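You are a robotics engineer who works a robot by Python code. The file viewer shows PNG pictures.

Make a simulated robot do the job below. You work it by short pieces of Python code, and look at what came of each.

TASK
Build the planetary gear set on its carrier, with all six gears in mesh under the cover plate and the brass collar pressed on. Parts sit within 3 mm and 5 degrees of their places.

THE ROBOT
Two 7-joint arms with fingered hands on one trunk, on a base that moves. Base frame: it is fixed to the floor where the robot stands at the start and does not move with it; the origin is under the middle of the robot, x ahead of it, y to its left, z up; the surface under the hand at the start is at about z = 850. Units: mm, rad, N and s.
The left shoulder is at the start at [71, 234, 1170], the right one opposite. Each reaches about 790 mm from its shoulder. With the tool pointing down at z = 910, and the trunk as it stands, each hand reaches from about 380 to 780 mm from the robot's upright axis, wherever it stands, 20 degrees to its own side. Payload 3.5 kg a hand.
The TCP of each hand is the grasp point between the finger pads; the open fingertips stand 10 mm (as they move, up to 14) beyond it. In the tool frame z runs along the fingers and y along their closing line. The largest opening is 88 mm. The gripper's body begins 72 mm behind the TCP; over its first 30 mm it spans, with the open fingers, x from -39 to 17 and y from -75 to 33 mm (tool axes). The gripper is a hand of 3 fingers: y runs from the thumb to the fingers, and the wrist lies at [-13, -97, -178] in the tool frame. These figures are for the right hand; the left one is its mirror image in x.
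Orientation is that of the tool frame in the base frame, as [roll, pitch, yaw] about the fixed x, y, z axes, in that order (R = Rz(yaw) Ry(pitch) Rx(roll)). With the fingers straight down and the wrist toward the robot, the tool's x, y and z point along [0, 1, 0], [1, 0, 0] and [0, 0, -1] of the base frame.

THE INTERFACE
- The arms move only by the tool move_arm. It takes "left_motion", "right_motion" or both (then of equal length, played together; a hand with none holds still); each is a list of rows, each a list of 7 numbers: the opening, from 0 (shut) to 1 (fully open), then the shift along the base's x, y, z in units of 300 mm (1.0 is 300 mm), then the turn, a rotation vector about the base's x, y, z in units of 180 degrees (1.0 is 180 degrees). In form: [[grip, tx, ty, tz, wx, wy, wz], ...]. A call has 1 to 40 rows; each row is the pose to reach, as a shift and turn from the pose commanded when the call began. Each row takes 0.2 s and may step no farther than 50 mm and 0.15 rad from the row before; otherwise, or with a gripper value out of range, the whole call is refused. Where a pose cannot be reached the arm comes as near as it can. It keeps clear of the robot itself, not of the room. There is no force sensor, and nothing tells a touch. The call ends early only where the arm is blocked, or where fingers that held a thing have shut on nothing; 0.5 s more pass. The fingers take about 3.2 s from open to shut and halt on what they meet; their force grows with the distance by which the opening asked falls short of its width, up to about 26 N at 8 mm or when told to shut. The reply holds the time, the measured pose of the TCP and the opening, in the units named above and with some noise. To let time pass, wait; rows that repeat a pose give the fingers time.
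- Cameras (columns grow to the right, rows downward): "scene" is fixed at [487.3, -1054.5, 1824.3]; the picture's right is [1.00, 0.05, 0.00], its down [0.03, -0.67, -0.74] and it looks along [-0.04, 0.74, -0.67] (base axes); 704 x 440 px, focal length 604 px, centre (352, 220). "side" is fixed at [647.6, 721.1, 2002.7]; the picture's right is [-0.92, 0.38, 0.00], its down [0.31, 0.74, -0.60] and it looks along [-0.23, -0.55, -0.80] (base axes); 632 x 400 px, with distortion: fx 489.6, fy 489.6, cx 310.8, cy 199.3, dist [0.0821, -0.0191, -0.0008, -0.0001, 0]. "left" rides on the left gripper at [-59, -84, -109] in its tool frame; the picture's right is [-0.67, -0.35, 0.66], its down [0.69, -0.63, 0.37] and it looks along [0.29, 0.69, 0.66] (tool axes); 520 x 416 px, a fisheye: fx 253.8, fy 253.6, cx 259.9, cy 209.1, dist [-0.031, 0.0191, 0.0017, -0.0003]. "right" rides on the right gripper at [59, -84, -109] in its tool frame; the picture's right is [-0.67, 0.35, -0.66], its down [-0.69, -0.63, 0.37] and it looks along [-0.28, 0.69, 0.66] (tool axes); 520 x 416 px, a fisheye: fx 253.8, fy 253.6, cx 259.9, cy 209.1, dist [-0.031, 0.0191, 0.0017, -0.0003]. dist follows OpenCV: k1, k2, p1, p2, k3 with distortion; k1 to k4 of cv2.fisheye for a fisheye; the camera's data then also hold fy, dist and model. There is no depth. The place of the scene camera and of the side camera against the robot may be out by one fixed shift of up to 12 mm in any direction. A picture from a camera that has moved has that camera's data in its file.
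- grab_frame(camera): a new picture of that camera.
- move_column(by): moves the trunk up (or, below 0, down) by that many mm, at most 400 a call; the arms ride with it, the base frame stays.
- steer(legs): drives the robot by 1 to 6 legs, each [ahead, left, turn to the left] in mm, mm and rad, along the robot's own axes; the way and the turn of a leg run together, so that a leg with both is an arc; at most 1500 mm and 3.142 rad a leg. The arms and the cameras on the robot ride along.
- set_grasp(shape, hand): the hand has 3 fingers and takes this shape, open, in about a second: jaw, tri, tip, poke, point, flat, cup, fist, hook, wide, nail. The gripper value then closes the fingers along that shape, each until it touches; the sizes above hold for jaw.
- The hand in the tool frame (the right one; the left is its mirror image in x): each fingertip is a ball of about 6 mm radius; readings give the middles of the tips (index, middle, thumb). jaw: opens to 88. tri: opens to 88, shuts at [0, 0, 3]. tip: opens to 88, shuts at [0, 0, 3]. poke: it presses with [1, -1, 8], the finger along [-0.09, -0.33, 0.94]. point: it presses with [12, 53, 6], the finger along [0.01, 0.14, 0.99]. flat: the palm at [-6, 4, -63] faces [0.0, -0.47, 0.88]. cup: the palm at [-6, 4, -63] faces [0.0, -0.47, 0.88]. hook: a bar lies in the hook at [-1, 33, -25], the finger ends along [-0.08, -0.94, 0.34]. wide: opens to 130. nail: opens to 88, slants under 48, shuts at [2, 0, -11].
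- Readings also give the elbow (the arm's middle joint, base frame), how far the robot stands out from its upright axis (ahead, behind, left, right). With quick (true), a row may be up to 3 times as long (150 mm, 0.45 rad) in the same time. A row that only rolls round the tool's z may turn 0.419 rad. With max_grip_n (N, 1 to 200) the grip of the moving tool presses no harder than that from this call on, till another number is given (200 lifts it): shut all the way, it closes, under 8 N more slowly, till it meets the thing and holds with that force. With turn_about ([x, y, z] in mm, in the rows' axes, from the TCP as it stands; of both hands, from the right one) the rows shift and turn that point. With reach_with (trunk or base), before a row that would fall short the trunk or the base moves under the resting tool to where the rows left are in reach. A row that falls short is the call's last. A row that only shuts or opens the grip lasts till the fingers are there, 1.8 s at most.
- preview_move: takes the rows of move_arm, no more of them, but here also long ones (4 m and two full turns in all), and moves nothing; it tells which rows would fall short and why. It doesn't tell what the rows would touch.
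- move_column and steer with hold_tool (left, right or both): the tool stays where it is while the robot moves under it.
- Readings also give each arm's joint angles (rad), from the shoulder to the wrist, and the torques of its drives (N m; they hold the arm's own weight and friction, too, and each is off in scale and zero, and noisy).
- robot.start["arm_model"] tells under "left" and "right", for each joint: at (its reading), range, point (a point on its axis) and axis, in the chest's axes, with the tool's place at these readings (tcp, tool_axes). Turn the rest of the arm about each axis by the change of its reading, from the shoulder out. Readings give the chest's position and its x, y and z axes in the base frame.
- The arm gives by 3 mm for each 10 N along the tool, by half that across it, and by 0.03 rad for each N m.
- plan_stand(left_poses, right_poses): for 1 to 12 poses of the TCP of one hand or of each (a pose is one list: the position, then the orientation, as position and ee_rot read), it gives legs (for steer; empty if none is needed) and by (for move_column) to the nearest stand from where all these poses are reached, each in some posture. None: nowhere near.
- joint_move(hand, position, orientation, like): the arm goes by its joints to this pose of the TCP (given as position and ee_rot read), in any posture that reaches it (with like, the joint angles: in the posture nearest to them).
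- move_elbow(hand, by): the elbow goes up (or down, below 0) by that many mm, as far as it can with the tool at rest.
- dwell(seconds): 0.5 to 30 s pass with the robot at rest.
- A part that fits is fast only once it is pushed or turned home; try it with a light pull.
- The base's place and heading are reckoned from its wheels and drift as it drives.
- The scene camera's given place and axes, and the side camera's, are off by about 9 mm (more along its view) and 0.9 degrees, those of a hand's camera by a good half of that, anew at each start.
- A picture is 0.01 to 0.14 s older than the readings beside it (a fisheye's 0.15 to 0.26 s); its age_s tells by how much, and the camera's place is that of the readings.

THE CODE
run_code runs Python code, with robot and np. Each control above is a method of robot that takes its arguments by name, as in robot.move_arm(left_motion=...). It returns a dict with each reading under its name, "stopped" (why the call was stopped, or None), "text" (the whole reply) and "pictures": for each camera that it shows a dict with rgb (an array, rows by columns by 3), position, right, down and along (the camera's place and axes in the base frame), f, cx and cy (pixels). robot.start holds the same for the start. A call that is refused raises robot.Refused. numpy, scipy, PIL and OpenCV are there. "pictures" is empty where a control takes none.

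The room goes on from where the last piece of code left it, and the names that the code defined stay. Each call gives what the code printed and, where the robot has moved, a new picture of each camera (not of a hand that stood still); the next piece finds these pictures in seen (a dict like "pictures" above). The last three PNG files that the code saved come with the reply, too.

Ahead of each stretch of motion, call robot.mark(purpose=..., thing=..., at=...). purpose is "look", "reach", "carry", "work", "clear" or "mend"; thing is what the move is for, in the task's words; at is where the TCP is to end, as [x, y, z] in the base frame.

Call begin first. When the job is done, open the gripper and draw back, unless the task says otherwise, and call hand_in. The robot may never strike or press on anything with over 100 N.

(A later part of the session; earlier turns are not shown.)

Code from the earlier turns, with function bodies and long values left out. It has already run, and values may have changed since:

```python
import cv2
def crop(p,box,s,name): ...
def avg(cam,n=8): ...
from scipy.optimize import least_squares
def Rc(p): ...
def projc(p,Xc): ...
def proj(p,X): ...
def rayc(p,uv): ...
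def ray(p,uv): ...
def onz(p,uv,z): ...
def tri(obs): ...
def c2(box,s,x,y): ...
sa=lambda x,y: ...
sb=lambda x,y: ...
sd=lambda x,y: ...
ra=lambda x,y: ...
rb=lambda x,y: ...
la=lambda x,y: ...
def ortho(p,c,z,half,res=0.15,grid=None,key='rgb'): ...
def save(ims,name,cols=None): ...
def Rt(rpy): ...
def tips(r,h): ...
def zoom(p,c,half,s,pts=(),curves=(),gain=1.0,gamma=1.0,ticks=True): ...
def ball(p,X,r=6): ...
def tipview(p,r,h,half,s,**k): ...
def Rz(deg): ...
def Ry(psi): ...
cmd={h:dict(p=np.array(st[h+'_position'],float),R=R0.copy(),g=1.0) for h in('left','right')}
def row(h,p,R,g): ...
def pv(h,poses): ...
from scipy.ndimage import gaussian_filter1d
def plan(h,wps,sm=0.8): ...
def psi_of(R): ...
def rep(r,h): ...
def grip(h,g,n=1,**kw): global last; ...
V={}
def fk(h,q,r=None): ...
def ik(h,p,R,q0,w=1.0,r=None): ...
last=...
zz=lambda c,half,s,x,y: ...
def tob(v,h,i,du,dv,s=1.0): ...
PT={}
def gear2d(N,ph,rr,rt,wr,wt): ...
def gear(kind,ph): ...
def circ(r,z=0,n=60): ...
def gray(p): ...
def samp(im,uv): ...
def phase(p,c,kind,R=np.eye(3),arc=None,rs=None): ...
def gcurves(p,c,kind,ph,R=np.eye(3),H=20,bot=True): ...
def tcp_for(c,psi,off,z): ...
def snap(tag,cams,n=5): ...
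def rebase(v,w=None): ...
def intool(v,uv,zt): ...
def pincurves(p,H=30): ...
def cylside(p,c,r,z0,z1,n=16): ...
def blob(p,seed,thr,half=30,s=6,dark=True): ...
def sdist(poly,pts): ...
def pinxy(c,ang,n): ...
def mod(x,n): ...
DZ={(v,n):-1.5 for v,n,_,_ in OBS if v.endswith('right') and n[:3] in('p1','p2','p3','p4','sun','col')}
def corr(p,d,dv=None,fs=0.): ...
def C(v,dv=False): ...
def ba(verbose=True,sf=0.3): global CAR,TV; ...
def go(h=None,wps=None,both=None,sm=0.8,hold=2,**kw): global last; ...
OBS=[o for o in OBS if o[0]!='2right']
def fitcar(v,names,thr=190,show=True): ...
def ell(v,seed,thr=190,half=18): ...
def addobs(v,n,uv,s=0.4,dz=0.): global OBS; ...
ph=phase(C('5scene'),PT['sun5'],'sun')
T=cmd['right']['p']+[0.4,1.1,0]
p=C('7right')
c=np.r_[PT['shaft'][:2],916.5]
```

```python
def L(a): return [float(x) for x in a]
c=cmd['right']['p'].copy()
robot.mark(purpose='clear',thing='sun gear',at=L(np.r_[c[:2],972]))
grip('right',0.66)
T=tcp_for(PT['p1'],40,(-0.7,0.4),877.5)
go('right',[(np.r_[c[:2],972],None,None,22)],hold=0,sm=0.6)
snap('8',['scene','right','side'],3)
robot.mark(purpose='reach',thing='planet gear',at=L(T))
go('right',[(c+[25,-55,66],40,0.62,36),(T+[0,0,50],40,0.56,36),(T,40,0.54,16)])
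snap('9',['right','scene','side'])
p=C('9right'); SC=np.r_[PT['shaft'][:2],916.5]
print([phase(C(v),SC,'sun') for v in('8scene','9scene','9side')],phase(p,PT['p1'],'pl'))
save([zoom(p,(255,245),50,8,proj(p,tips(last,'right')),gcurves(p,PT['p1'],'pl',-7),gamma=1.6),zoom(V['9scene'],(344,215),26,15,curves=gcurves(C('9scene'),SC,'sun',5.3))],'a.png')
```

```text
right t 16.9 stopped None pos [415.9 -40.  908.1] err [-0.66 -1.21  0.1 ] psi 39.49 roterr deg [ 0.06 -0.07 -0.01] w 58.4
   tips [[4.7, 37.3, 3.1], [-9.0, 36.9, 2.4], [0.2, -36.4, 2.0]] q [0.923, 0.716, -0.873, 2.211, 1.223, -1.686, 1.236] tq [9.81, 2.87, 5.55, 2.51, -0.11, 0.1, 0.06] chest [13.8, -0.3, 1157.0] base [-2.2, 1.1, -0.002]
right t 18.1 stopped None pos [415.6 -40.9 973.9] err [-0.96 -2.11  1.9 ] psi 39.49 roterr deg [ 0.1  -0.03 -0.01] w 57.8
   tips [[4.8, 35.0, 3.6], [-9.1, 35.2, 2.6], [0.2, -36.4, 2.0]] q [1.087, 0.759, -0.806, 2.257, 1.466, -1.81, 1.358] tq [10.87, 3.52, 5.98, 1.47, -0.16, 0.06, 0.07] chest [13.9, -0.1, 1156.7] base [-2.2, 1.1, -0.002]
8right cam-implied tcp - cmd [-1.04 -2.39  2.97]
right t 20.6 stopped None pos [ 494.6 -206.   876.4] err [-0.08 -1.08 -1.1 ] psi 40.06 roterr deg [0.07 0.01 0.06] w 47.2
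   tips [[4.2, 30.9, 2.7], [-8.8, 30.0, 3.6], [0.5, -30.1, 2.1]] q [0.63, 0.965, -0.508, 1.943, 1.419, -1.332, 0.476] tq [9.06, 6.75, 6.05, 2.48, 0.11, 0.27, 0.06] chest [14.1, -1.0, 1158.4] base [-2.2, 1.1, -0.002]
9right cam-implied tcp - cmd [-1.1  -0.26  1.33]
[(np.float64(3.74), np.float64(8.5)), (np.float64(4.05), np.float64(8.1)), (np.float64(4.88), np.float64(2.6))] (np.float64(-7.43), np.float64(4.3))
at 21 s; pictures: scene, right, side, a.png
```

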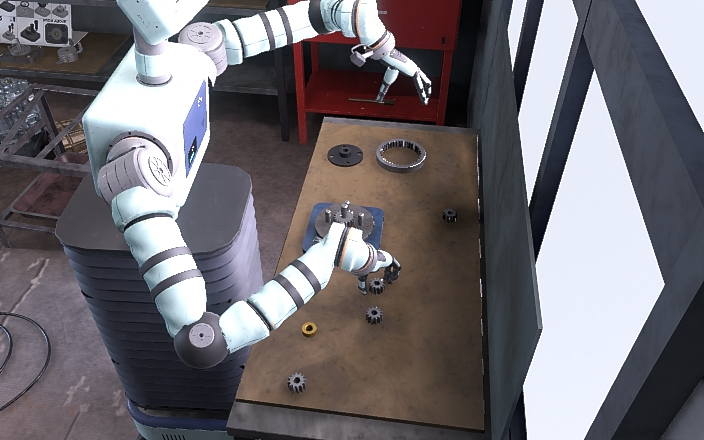

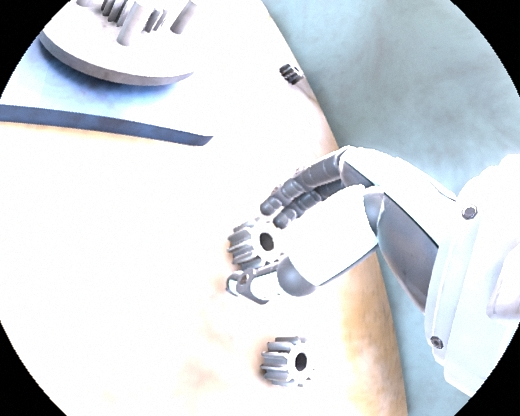

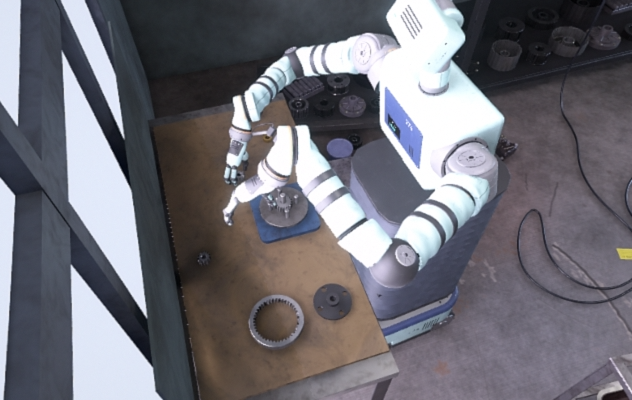

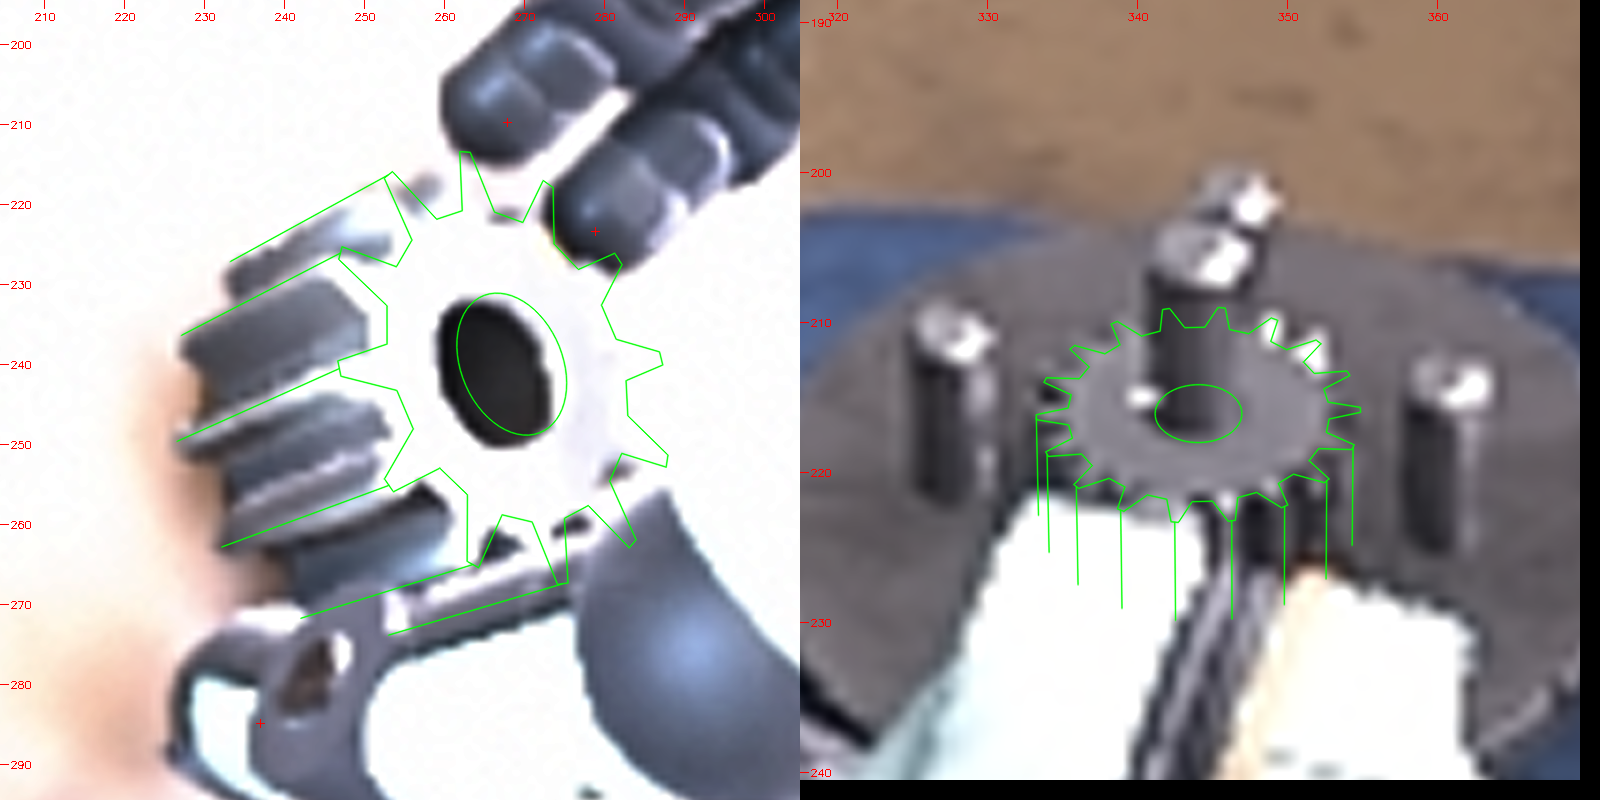

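```python
addobs('9right','p1',ell('9right',(266,241),150),.4,-1.5); addobs('9right','p2',ell('9right',(301,362),150),.4,-1.5)
grip('right',0.0,1,max_grip_n=12)
snap('10',['right','scene'])
p=C('10right'); uv=ell('10right',(266,241),150); c=onz(p,uv,883)+[0,0,1.5]; print(uv,c,p['Rtool'].T@(c-p['tcp']))
print(phase(p,c,'pl',arc=(150,280)),phase(p,c,'pl'),phase(C('10scene'),c,'pl'))
p9=C('9right'); c9=onz(p9,ell('9right',(266,241),150),883)+[0,0,1.5]; print(c9,phase(p9,c9,'pl',arc=(150,280)),phase(p9,c9,'pl'),phase(C('9scene'),PT['p1'],'pl'))
save([zoom(p9,(258,243),35,11,curves=gcurves(p9,c9,'pl',-7,H=18.5),gamma=1.6),zoom(p,(258,243),35,11,curves=gcurves(p,c,'pl',-7,H=18.5),gamma=1.6)],'a.png')
p=C('8right'); save([zoom(p,(215,255),50,9,curves=pincurves(p)+gcurves(p,SC,'sun',4.5,H=18.5),gamma=1.6)],'b.png')
```

```text
right t 22.3 stopped None pos [ 494.6 -206.   876.4] err [-0.08 -1.08 -1.1 ] psi 40.06 roterr deg [0.07 0.01 0.06] w 25.8
   tips [[5.6, 17.1, 3.3], [-9.5, 19.1, 3.7], [0.2, -19.8, 1.9]] q [0.63, 0.965, -0.508, 1.943, 1.419, -1.332, 0.476] tq [9.36, 6.09, 5.96, 2.5, 0.16, 0.3, 0.04] chest [14.2, -1.0, 1158.4] base [-2.2, 1.1, -0.002]
10right cam-implied tcp - cmd [-0.99 -0.26  1.33]
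[266.67 242.27] [ 494.84 -206.11  884.5 ] [-0.94 -0.24 -6.94]
(np.float64(-12.9), np.float64(8.2)) (np.float64(-7.14), np.float64(8.9)) (np.float64(-10.65), np.float64(6.0))
[ 494.62 -205.46  884.5 ] (np.float64(-9.59), np.float64(20.3)) (np.float64(-7.33), np.float64(10.4)) (np.float64(-10.37), np.float64(5.4))
at 22 s; pictures: scene, right, side, a.png, b.png
```

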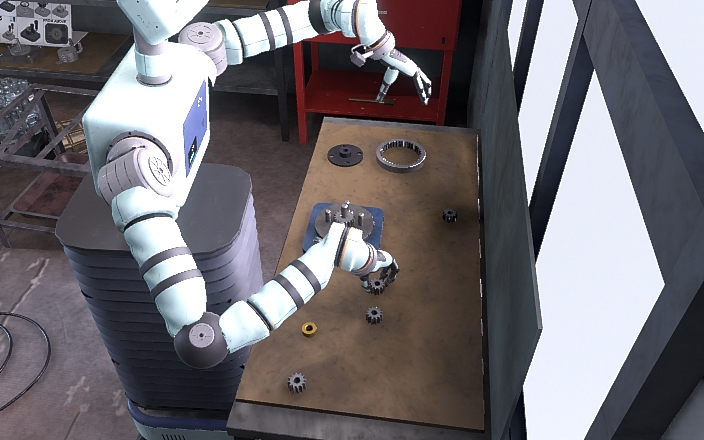

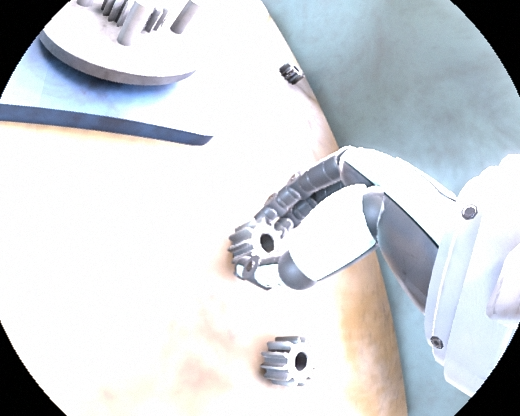

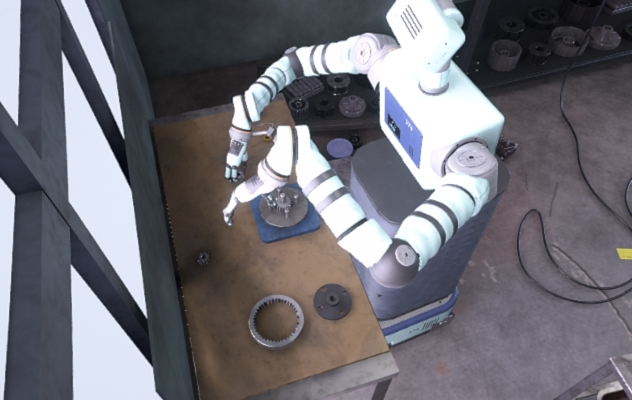

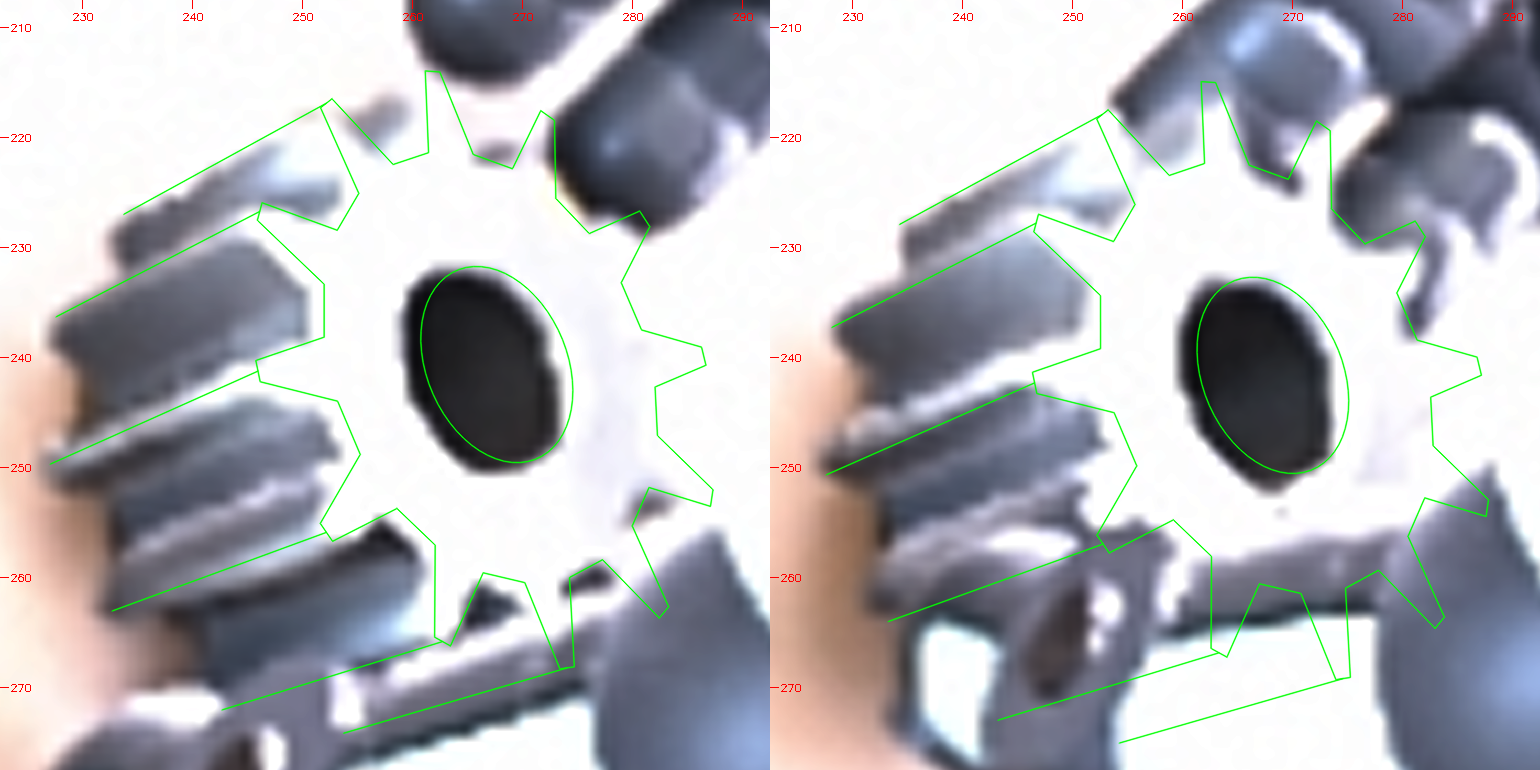

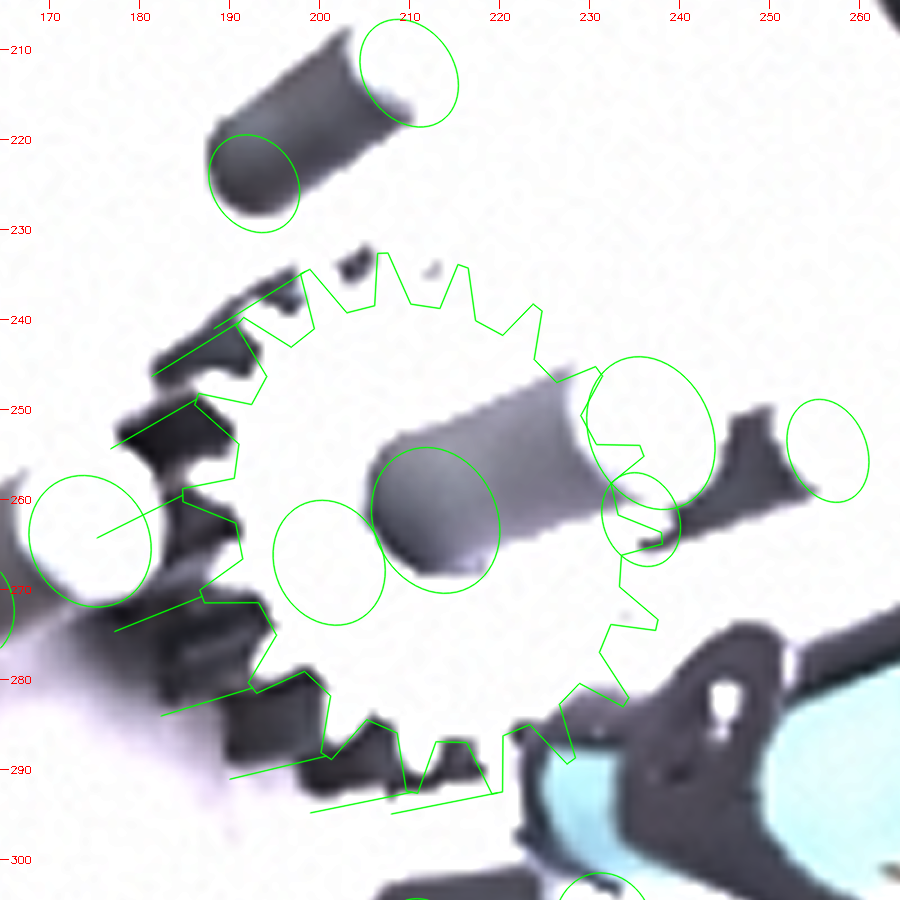

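```python
def need(n,phs): th=CAR+90*'FLBR'.index(n); return (th+180-1.5*(phs-th)+15+15)%30-15
print([need(n,4.7) for n in 'FLBR'])
c=cmd['right']['p'].copy(); T=tcp_for(PT['pinF'],74.5,(-0.7,-0.2),945)
robot.mark(purpose='carry',thing='planet gear',at=L(np.r_[T[:2],909]))
go('right',[(c+[0,0,25],40,0,14),(c+[-6,25,70],50,0,28),(T+[3,-15,14],74.5,0,34),(T,74.5,0,12)])
snap('11',['right','scene','side'])
p=C('11right'); uv=ell('11right',(266,241),150); c=onz(p,uv,p['tcp'][2]+7-1.5)+[0,0,1.5]; print(uv,c,c-PT['pinF'])
save([zoom(p,(220,240),70,7,curves=pincurves(p)+gcurves(p,SC,'sun',4.7,H=18)+gcurves(p,c,'pl',-4,H=18),gamma=1.6)],'a.png')
save([zoom(V['11scene'],(355,208),22,16,curves=gcurves(C('11scene'),c,'pl',-4,H=18)),zoom(V['11side'],(272,200),22,16,curves=gcurves(C('11side'),c,'pl',-4,H=18))],'b.png',2)
```

```text
[np.float64(-4.111658325958558), np.float64(10.888341674041442), np.float64(-4.111658325958615), np.float64(10.888341674041385)]
right t 25.1 stopped None pos [452.  -42.4 945.7] err [-1.87 -0.08  0.7 ] psi 74.44 roterr deg [-0.02  0.06 -0.06] w 23.8
   tips [[5.6, 17.1, 3.3], [-9.5, 19.1, 3.7], [0.2, -19.8, 1.9]] q [1.011, 0.719, -0.716, 1.922, 1.735, -1.536, 0.314] tq [11.37, 3.86, 6.55, 1.77, 0.18, 0.41, 0.03] chest [12.5, -0.8, 1158.3] base [-2.2, 1.1, -0.002]
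11right cam-implied tcp - cmd [ 0.44 -0.86 -0.41]
[266.14 243.83] [454.1  -44.25 952.06] [-0.39 -1.55 25.31]
at 25 s; pictures: scene, right, side, a.png, b.png
```

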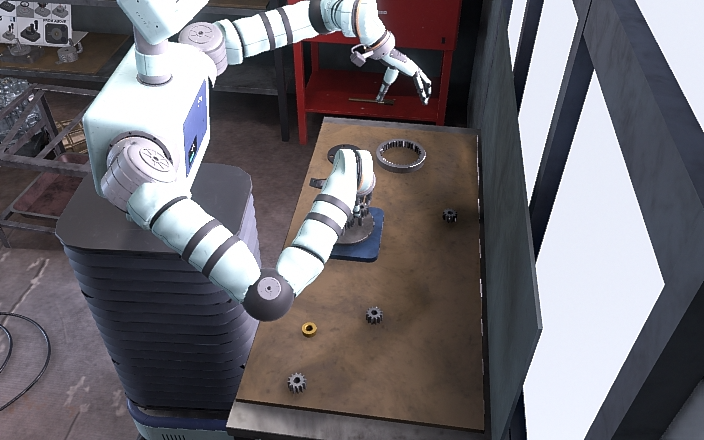

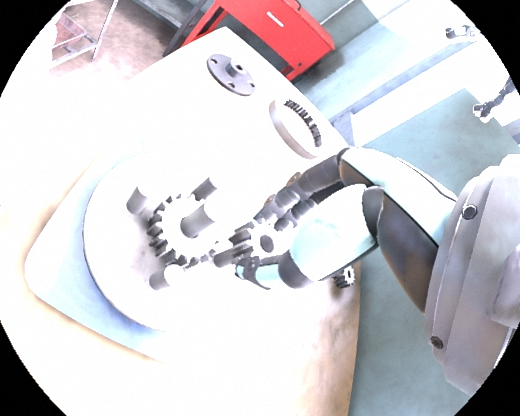

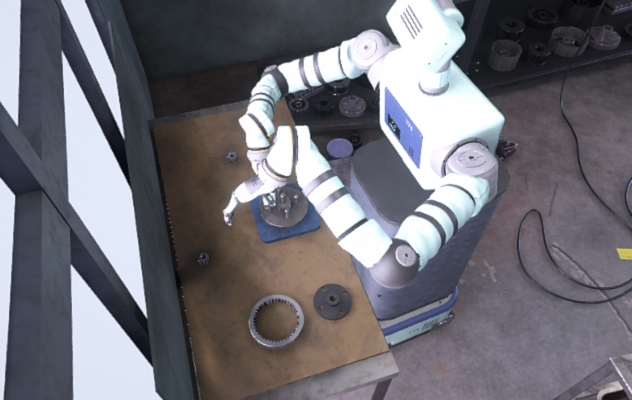

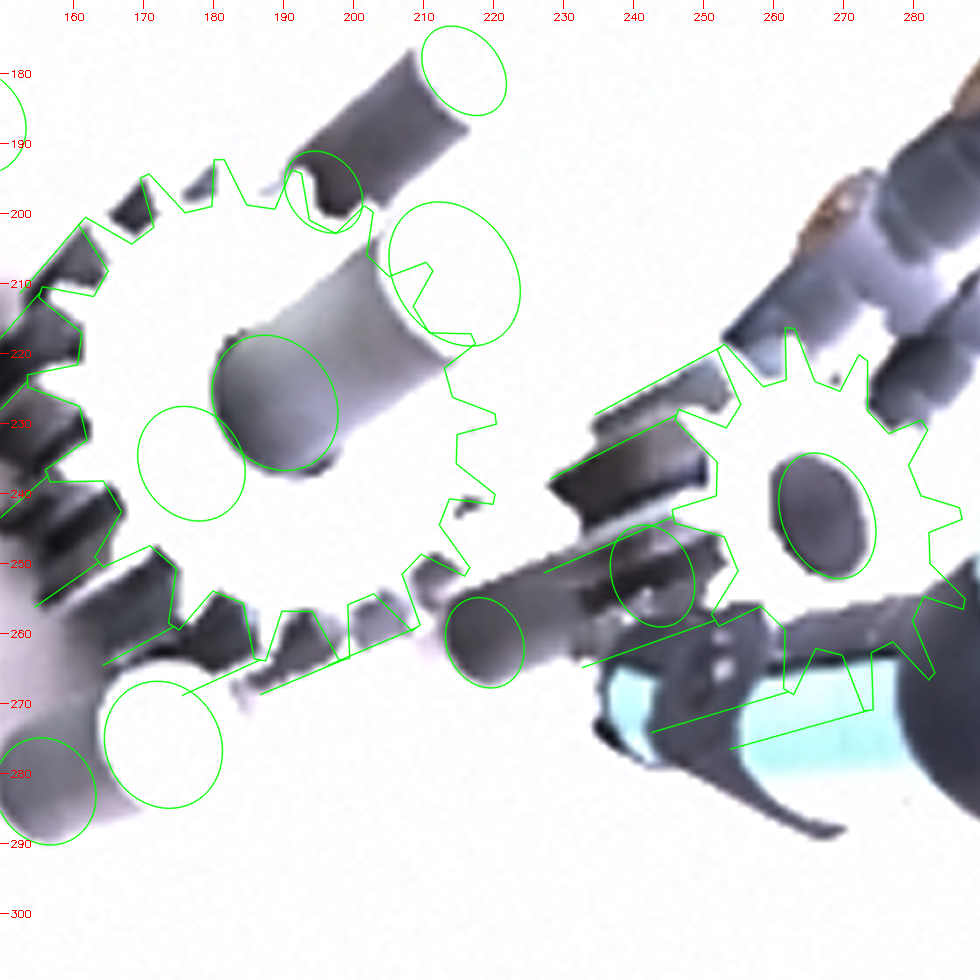

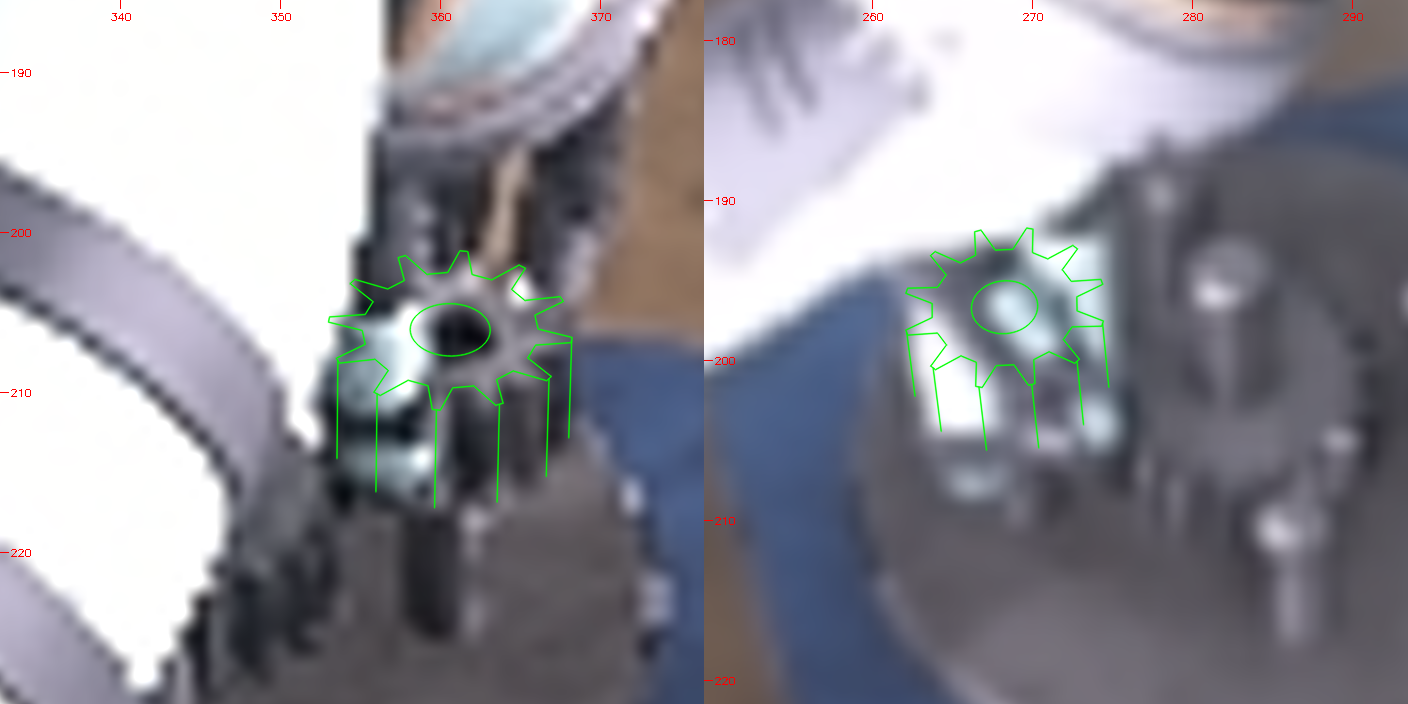

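```python
def segs(curves,step=1.5,ns=None):
    P_=[];N_=[];out=[];k=0
    for cu in curves:
        for a,b in zip(cu[:-1],cu[1:]):
            l=np.linalg.norm(b-a); n=ns[k] if ns is not None else max(int(round(l/step)),1); k+=1; out.append(n)
            t=(np.arange(n)+.5)/n; P_.append(a+t[:,None]*(b-a)); N_.append(np.tile([(b-a)[1]/(l+1e-9),-(b-a)[0]/(l+1e-9)],(n,1)))
    return np.concatenate(P_),np.concatenate(N_),out
def edgefit(p,fn,x0,sig,rs=(3,2,1.5),gmin=12,mask=None,step=1.5):
    x=np.array(x0,float); x0=x.copy(); im=[p['f32'][...,i] for i in range(3)]
    for rr in rs:
        Pm,Nm,ns=segs(fn(x),step); d=np.arange(-rr-.5,rr+.51,.125); Q=Pm[:,None]+d[None,:,None]*Nm[:,None]
        v=np.stack([samp(i,Q) for i in im],-1); g=np.linalg.norm(gaussian_filter1d(v,4,axis=1,order=1,mode='nearest')*8,axis=-1)/1.73
        k=g[:,4:-4].argmax(1)+4; gm=g[np.arange(len(k)),k]; ok=(gm>gmin)&(k>4)&(k<len(d)-5)
        if mask is not None: ok&=mask(Pm)
        E=Q[np.arange(len(k)),k]
        s=least_squares(lambda y:np.r_[(((segs(fn(y),step,ns)[0]-E)*Nm).sum(1))[ok],0.5*(y-x0)/np.array(sig)],x,loss='soft_l1',f_scale=.35); x=s.x
    return x,round(float(np.median(np.abs(s.fun))),2),int(ok.sum()),len(ok)
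def carfit(v,spec,sig=(2,2,.5),gmin=12):
    p=C(v); z0=PT['pinF'][2]-30.3
    fn=lambda x:[cylside(p,pinxy(PT['shaft'][:2]+x[:2],CAR,n),6 if n=='S' else 5,z0+x[2]+h,z0+x[2]+(51.1 if n=='S' else 29.5),10) for n,h in spec.items()]
    r=edgefit(p,fn,[0,0,0],sig,gmin=gmin); return r,fn(r[0])
r,cu=carfit('11right',dict(B=0,R=0,F=0,L=8,S=18),sig=(2,2,.1)); print(r)
print(carfit('11right',dict(B=0,R=0,F=0,L=8,S=18),sig=(2,2,2))[0])
d=r[0]; p=C('11right')
fn=lambda x:[proj(p,np.r_[SC[:2]+d[:2]+x[:2],x[3]]+gear('sun',x[2]))]
rs=edgefit(p,fn,[0,0,4.7,915.5],[.3,.3,5,1],rs=(1.5,1.2)); print(rs)
print('gear minus pin',c[:2]-PT['pinF'][:2]-d[:2])
save([zoom(p,(190,235),70,7,curves=cu+fn(rs[0]),gamma=1.6)],'a.png')
```

```text
(array([ 0.06,  0.81, -1.3 ]), 0.39, 249, 306)
(array([ 0.13,  0.96, -1.7 ]), 0.38, 251, 306)
(array([ -0.61,  -1.72,   5.08, 919.56]), 0.28, 160, 241)
gear minus pin [-0.45 -2.37]
at 25 s; pictures: a.png
```

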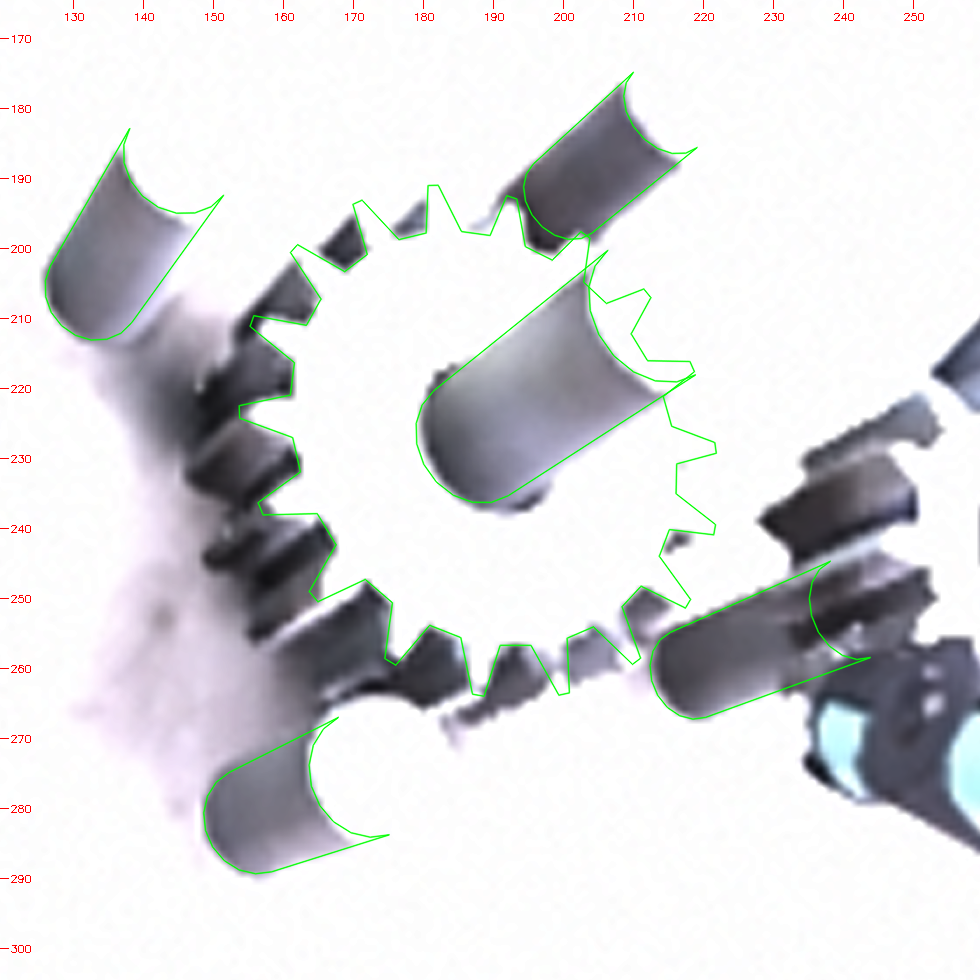

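```python
T=cmd['right']['p']+[0.1,1.6,0]
go('right',[(np.r_[T[:2],942],None,0,3),(np.r_[T[:2],934],None,0,5),(np.r_[T[:2],909],None,0,6)],sm=0.5)
snap('12',['right','scene','side'])
p=C('12right'); cF=np.r_[PT['pinF'][:2],916]
save([zoom(p,(240,230),60,8,curves=gcurves(p,SC,'sun',5,H=18,bot=False)+gcurves(p,cF,'pl',-4,H=18),gamma=1.6)],'a.png')
save([zoom(V['12scene'],(355,215),22,16,curves=gcurves(C('12scene'),cF,'pl',-4,H=18))],'b.png',1)
```

```text
right t 27.2 stopped None pos [452.4 -41.4 910.4] err [-1.57 -0.68  1.4 ] psi 74.44 roterr deg [ 0.06  0.1  -0.06] w 23.4
   tips [[4.6, 15.3, 3.0], [-8.9, 18.5, 3.4], [1.5, -19.2, 3.7]] q [0.937, 0.679, -0.719, 1.89, 1.656, -1.504, 0.25] tq [10.02, 3.67, 4.56, 1.19, -0.25, -0.04, -0.01] chest [12.4, -0.5, 1158.2] base [-2.2, 1.1, -0.002]
12right cam-implied tcp - cmd [-1.43 -1.61  2.4 ]
at 27 s; pictures: scene, right, side, a.png, b.png
```

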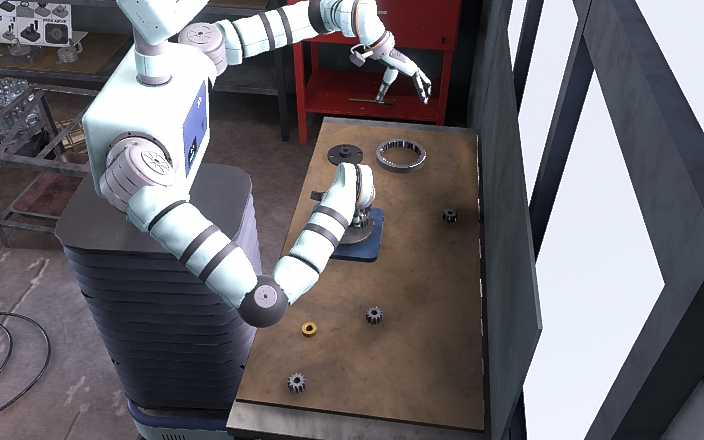

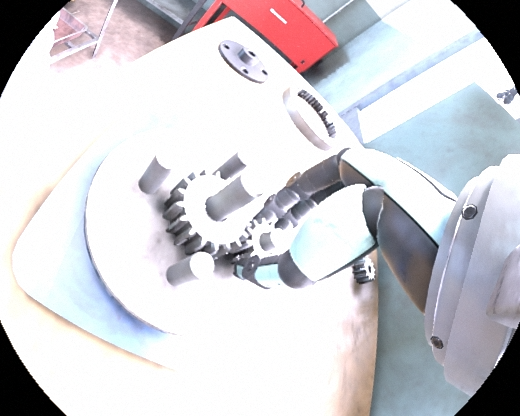

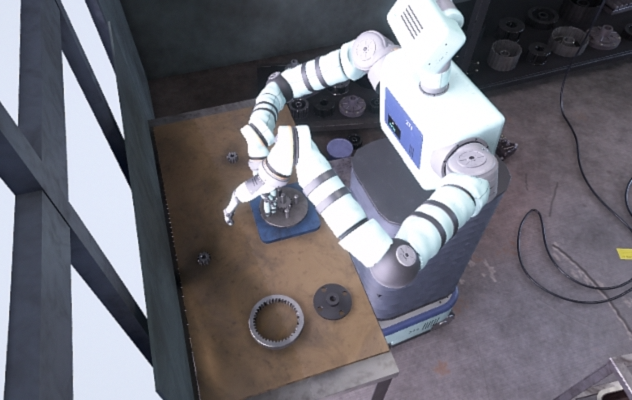

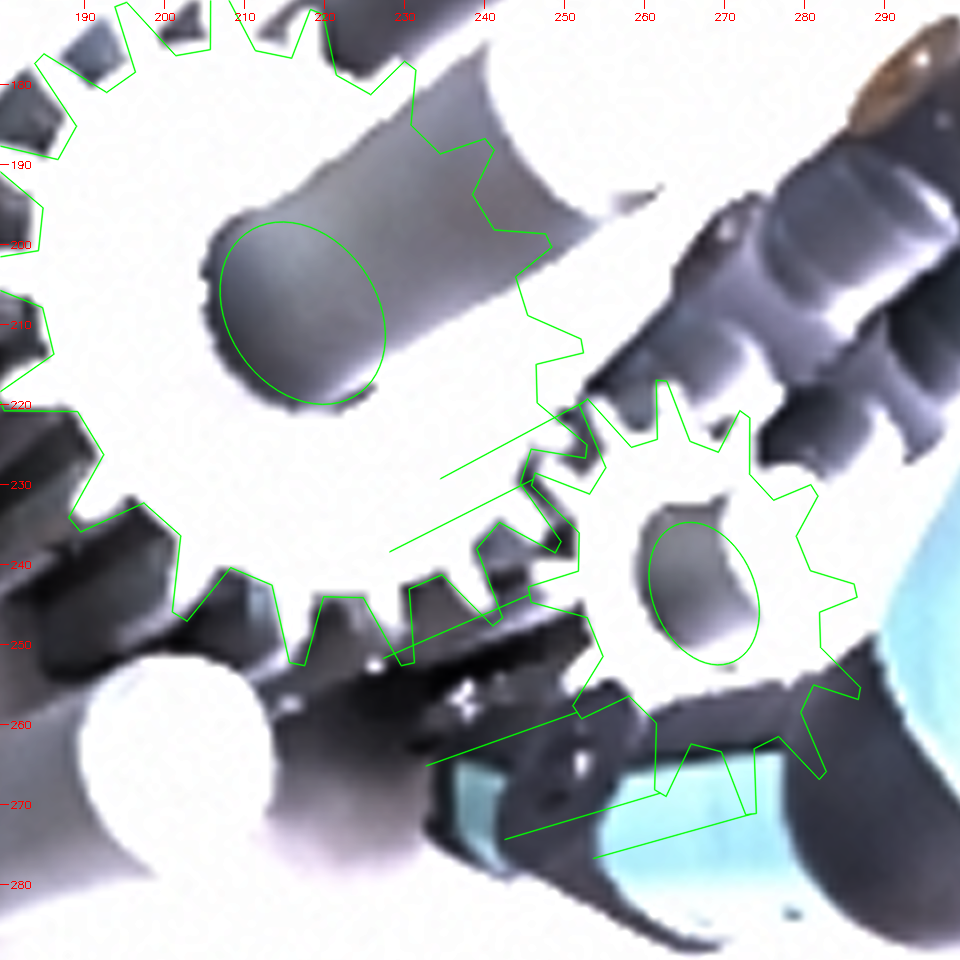

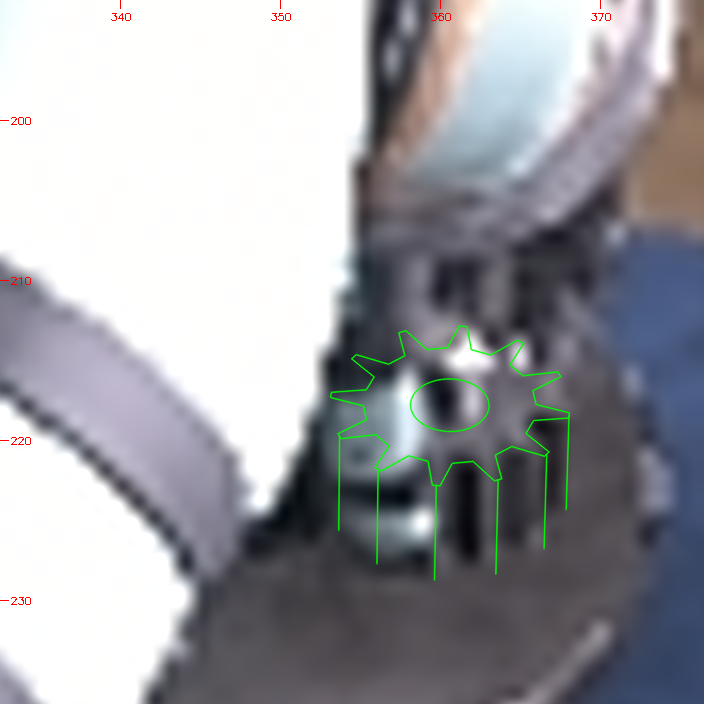

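```python
c=cmd['right']['p'].copy(); T=tcp_for(PT['p2'],63,(-0.7,-0.2),877.5)
print(pv('right',[(c+[0,0,45],74),(T+[0,0,45],63),(T,63),(T+[0,0,80],63),((380,-36,965),104),((380,-36,909),104)]))
robot.mark(purpose='clear',thing='planet gear',at=L(np.r_[c[:2],950]))
grip('right',0.48)
robot.mark(purpose='reach',thing='planet gear',at=L(T))
go('right',[(c+[0,0,30],None,None,16),(c+[8,-12,52],None,None,24),(T+[0,8,55],63,0.54,40),(T+[0,0,25],63,0.54,22),(T,63,0.54,13)])
snap('13',['right','scene','side'])
p=C('13right')
print([phase(C(v),SC,'sun') for v in('13scene','13side')],[phase(C(v),cF,'pl') for v in('13scene','13side')],phase(p,PT['p2'],'pl'))
save([zoom(p,(255,245),50,8,proj(p,tips(last,'right')),gcurves(p,PT['p2'],'pl',-14,H=18),gamma=1.6),zoom(V['13side'],(278,205),26,15)],'a.png')
```

```text
ok
right t 28.6 stopped None pos [454.7 -40.6 910.1] err [0.73 0.12 1.1 ] psi 74.44 roterr deg [-0.    0.12 -0.06] w 42.2
   tips [[4.9, 28.5, 3.5], [-9.5, 27.2, 3.8], [0.5, -28.7, 3.6]] q [0.934, 0.677, -0.721, 1.892, 1.651, -1.504, 0.25] tq [11.25, 3.48, 5.69, 2.43, 0.18, 0.33, 0.04] chest [12.1, 0.5, 1156.1] base [-2.2, 1.1, -0.002]
right t 32.4 stopped None pos [ 490.  -284.1  877.6] err [-0.88 -1.11  0.1 ] psi 63.21 roterr deg [-0.11 -0.14  0.21] w 47.0
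   tips [[5.4, 30.1, 3.3], [-10.0, 29.6, 3.8], [-0.5, -29.9, 3.1]] q [0.565, 1.037, -0.349, 1.709, 1.922, -1.435, -0.267] tq [9.25, 8.66, 5.89, 2.43, 0.29, 0.28, 0.07] chest [11.9, -1.1, 1158.1] base [-2.2, 1.1, -0.002]
13right cam-implied tcp - cmd [ 1.02 -1.08  0.5 ]
[(np.float64(4.01), np.float64(9.0)), (np.float64(4.81), np.float64(2.4))] [(np.float64(-6.35), np.float64(3.7)), (np.float64(-7.9), np.float64(1.2))] (np.float64(-14.96), np.float64(6.9))
at 32 s; pictures: scene, right, side, a.png
```

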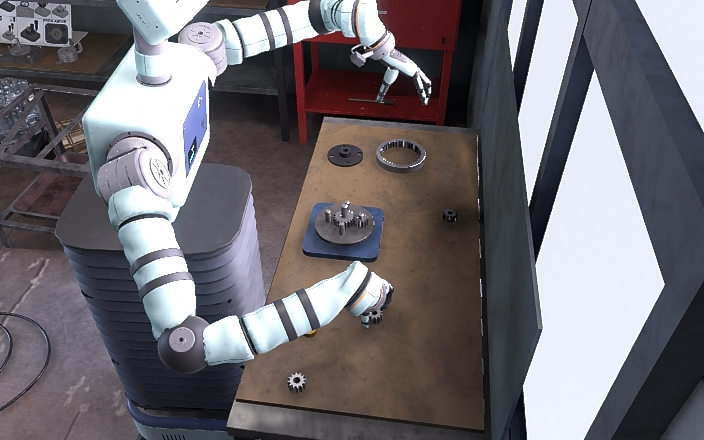

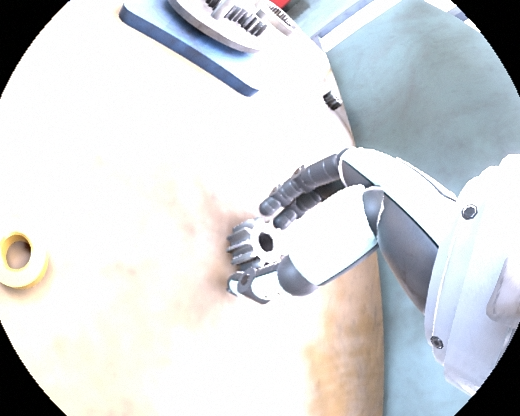

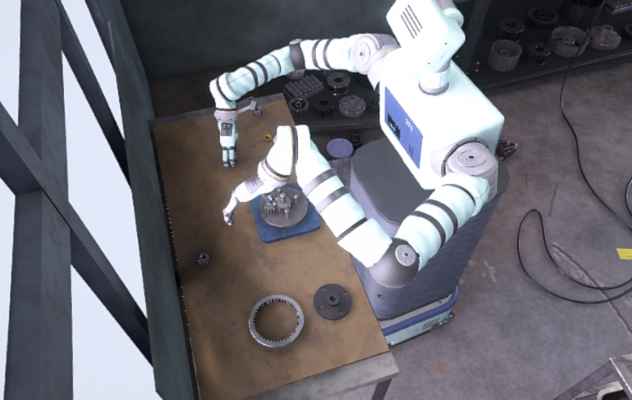

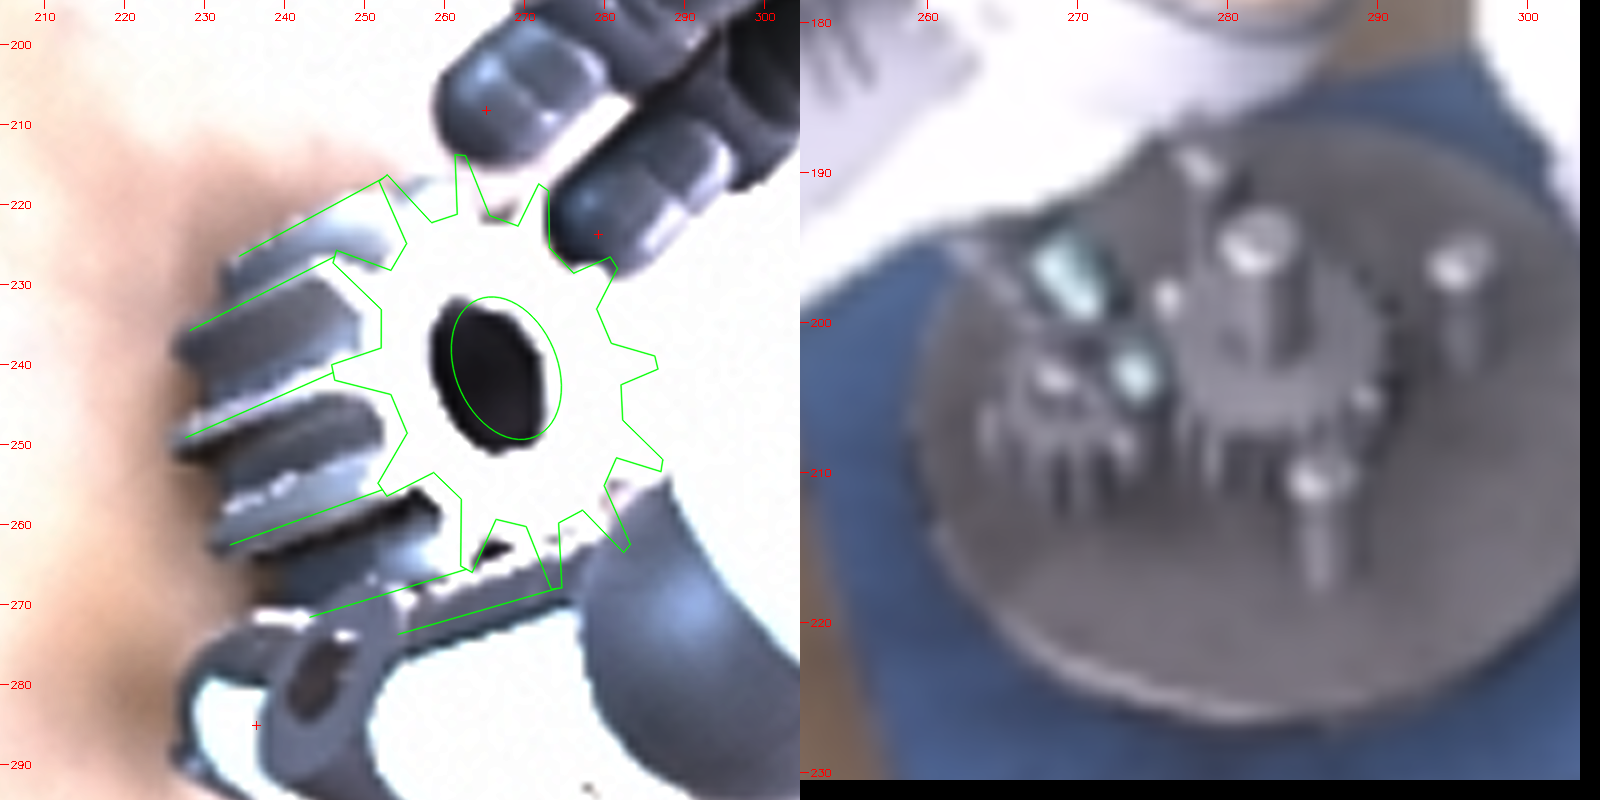

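```python
addobs('13right','p2',ell('13right',(266,241),150),.4,-1.5)
grip('right',0.0,1,max_grip_n=12)
c=cmd['right']['p'].copy(); T=tcp_for(PT['pinB'],104,(-0.9,-1.3),945)
robot.mark(purpose='carry',thing='planet gear',at=L(np.r_[T[:2],909.5]))
go('right',[(c+[0,0,25],63,0,14),(c+[-14,30,70],70,0,28),(T+[3,-20,16],104,0,38),(T,104,0,12)])
snap('14',['right','scene','side'])
def hover(v,pin,ph,zt=7,phs=5):
    p=C(v+'right'); uv=ell(v+'right',(266,242),170); c=onz(p,uv,p['tcp'][2]+zt-1.5)+[0,0,1.5]; print(uv,c,'gear-pin',c-PT[pin],'in tool',p['Rtool'].T@(c-p['tcp']))
    save([zoom(p,(235,250),70,7,curves=pincurves(p)+gcurves(p,SC,'sun',phs,H=18,bot=False)+gcurves(p,c,'pl',ph,H=18),gamma=1.6)],'a.png')
    save([zoom(V[v+k],proj(C(v+k),c-[0,0,15]),22,16,curves=gcurves(C(v+k),c,'pl',ph,H=18)) for k in('scene','side')],'b.png',2)
    return c
c=hover('14','pinB',-4.5)
```

```text
right t 34.1 stopped None pos [ 490.  -283.8  877.8] err [-0.88 -0.81  0.3 ] psi 63.21 roterr deg [-0.11 -0.14  0.21] w 25.5
   tips [[6.1, 16.5, 2.7], [-10.6, 17.6, 3.8], [1.7, -19.8, 1.8]] q [0.565, 1.037, -0.351, 1.71, 1.922, -1.435, -0.265] tq [9.09, 7.94, 6.26, 2.28, 0.36, 0.36, 0.02] chest [12.0, -1.1, 1158.1] base [-2.2, 1.1, -0.002]
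right t 38.0 stopped None pos [378.5 -35.1 944.9] err [-0.06  0.25 -0.1 ] psi 104.19 roterr deg [0.02 0.06 0.19] w 23.6
   tips [[4.9, 16.0, 4.1], [-8.7, 17.2, 3.6], [0.0, -19.8, 2.4]] q [1.002, 0.71, -0.74, 2.011, 2.04, -1.658, -0.024] tq [10.87, 3.59, 6.14, 1.95, 0.33, 0.4, 0.04] chest [12.5, -0.4, 1158.0] base [-2.2, 1.1, -0.002]
14right cam-implied tcp - cmd [ 0.34 -0.6   1.39]
[266.93 245.03] [380.83 -36.67 952.32] gear-pin [ 1.08 -0.27 25.56] in tool [-1.85 -1.74 -7.  ]
at 38 s; pictures: scene, right, side, a.png, b.png
```

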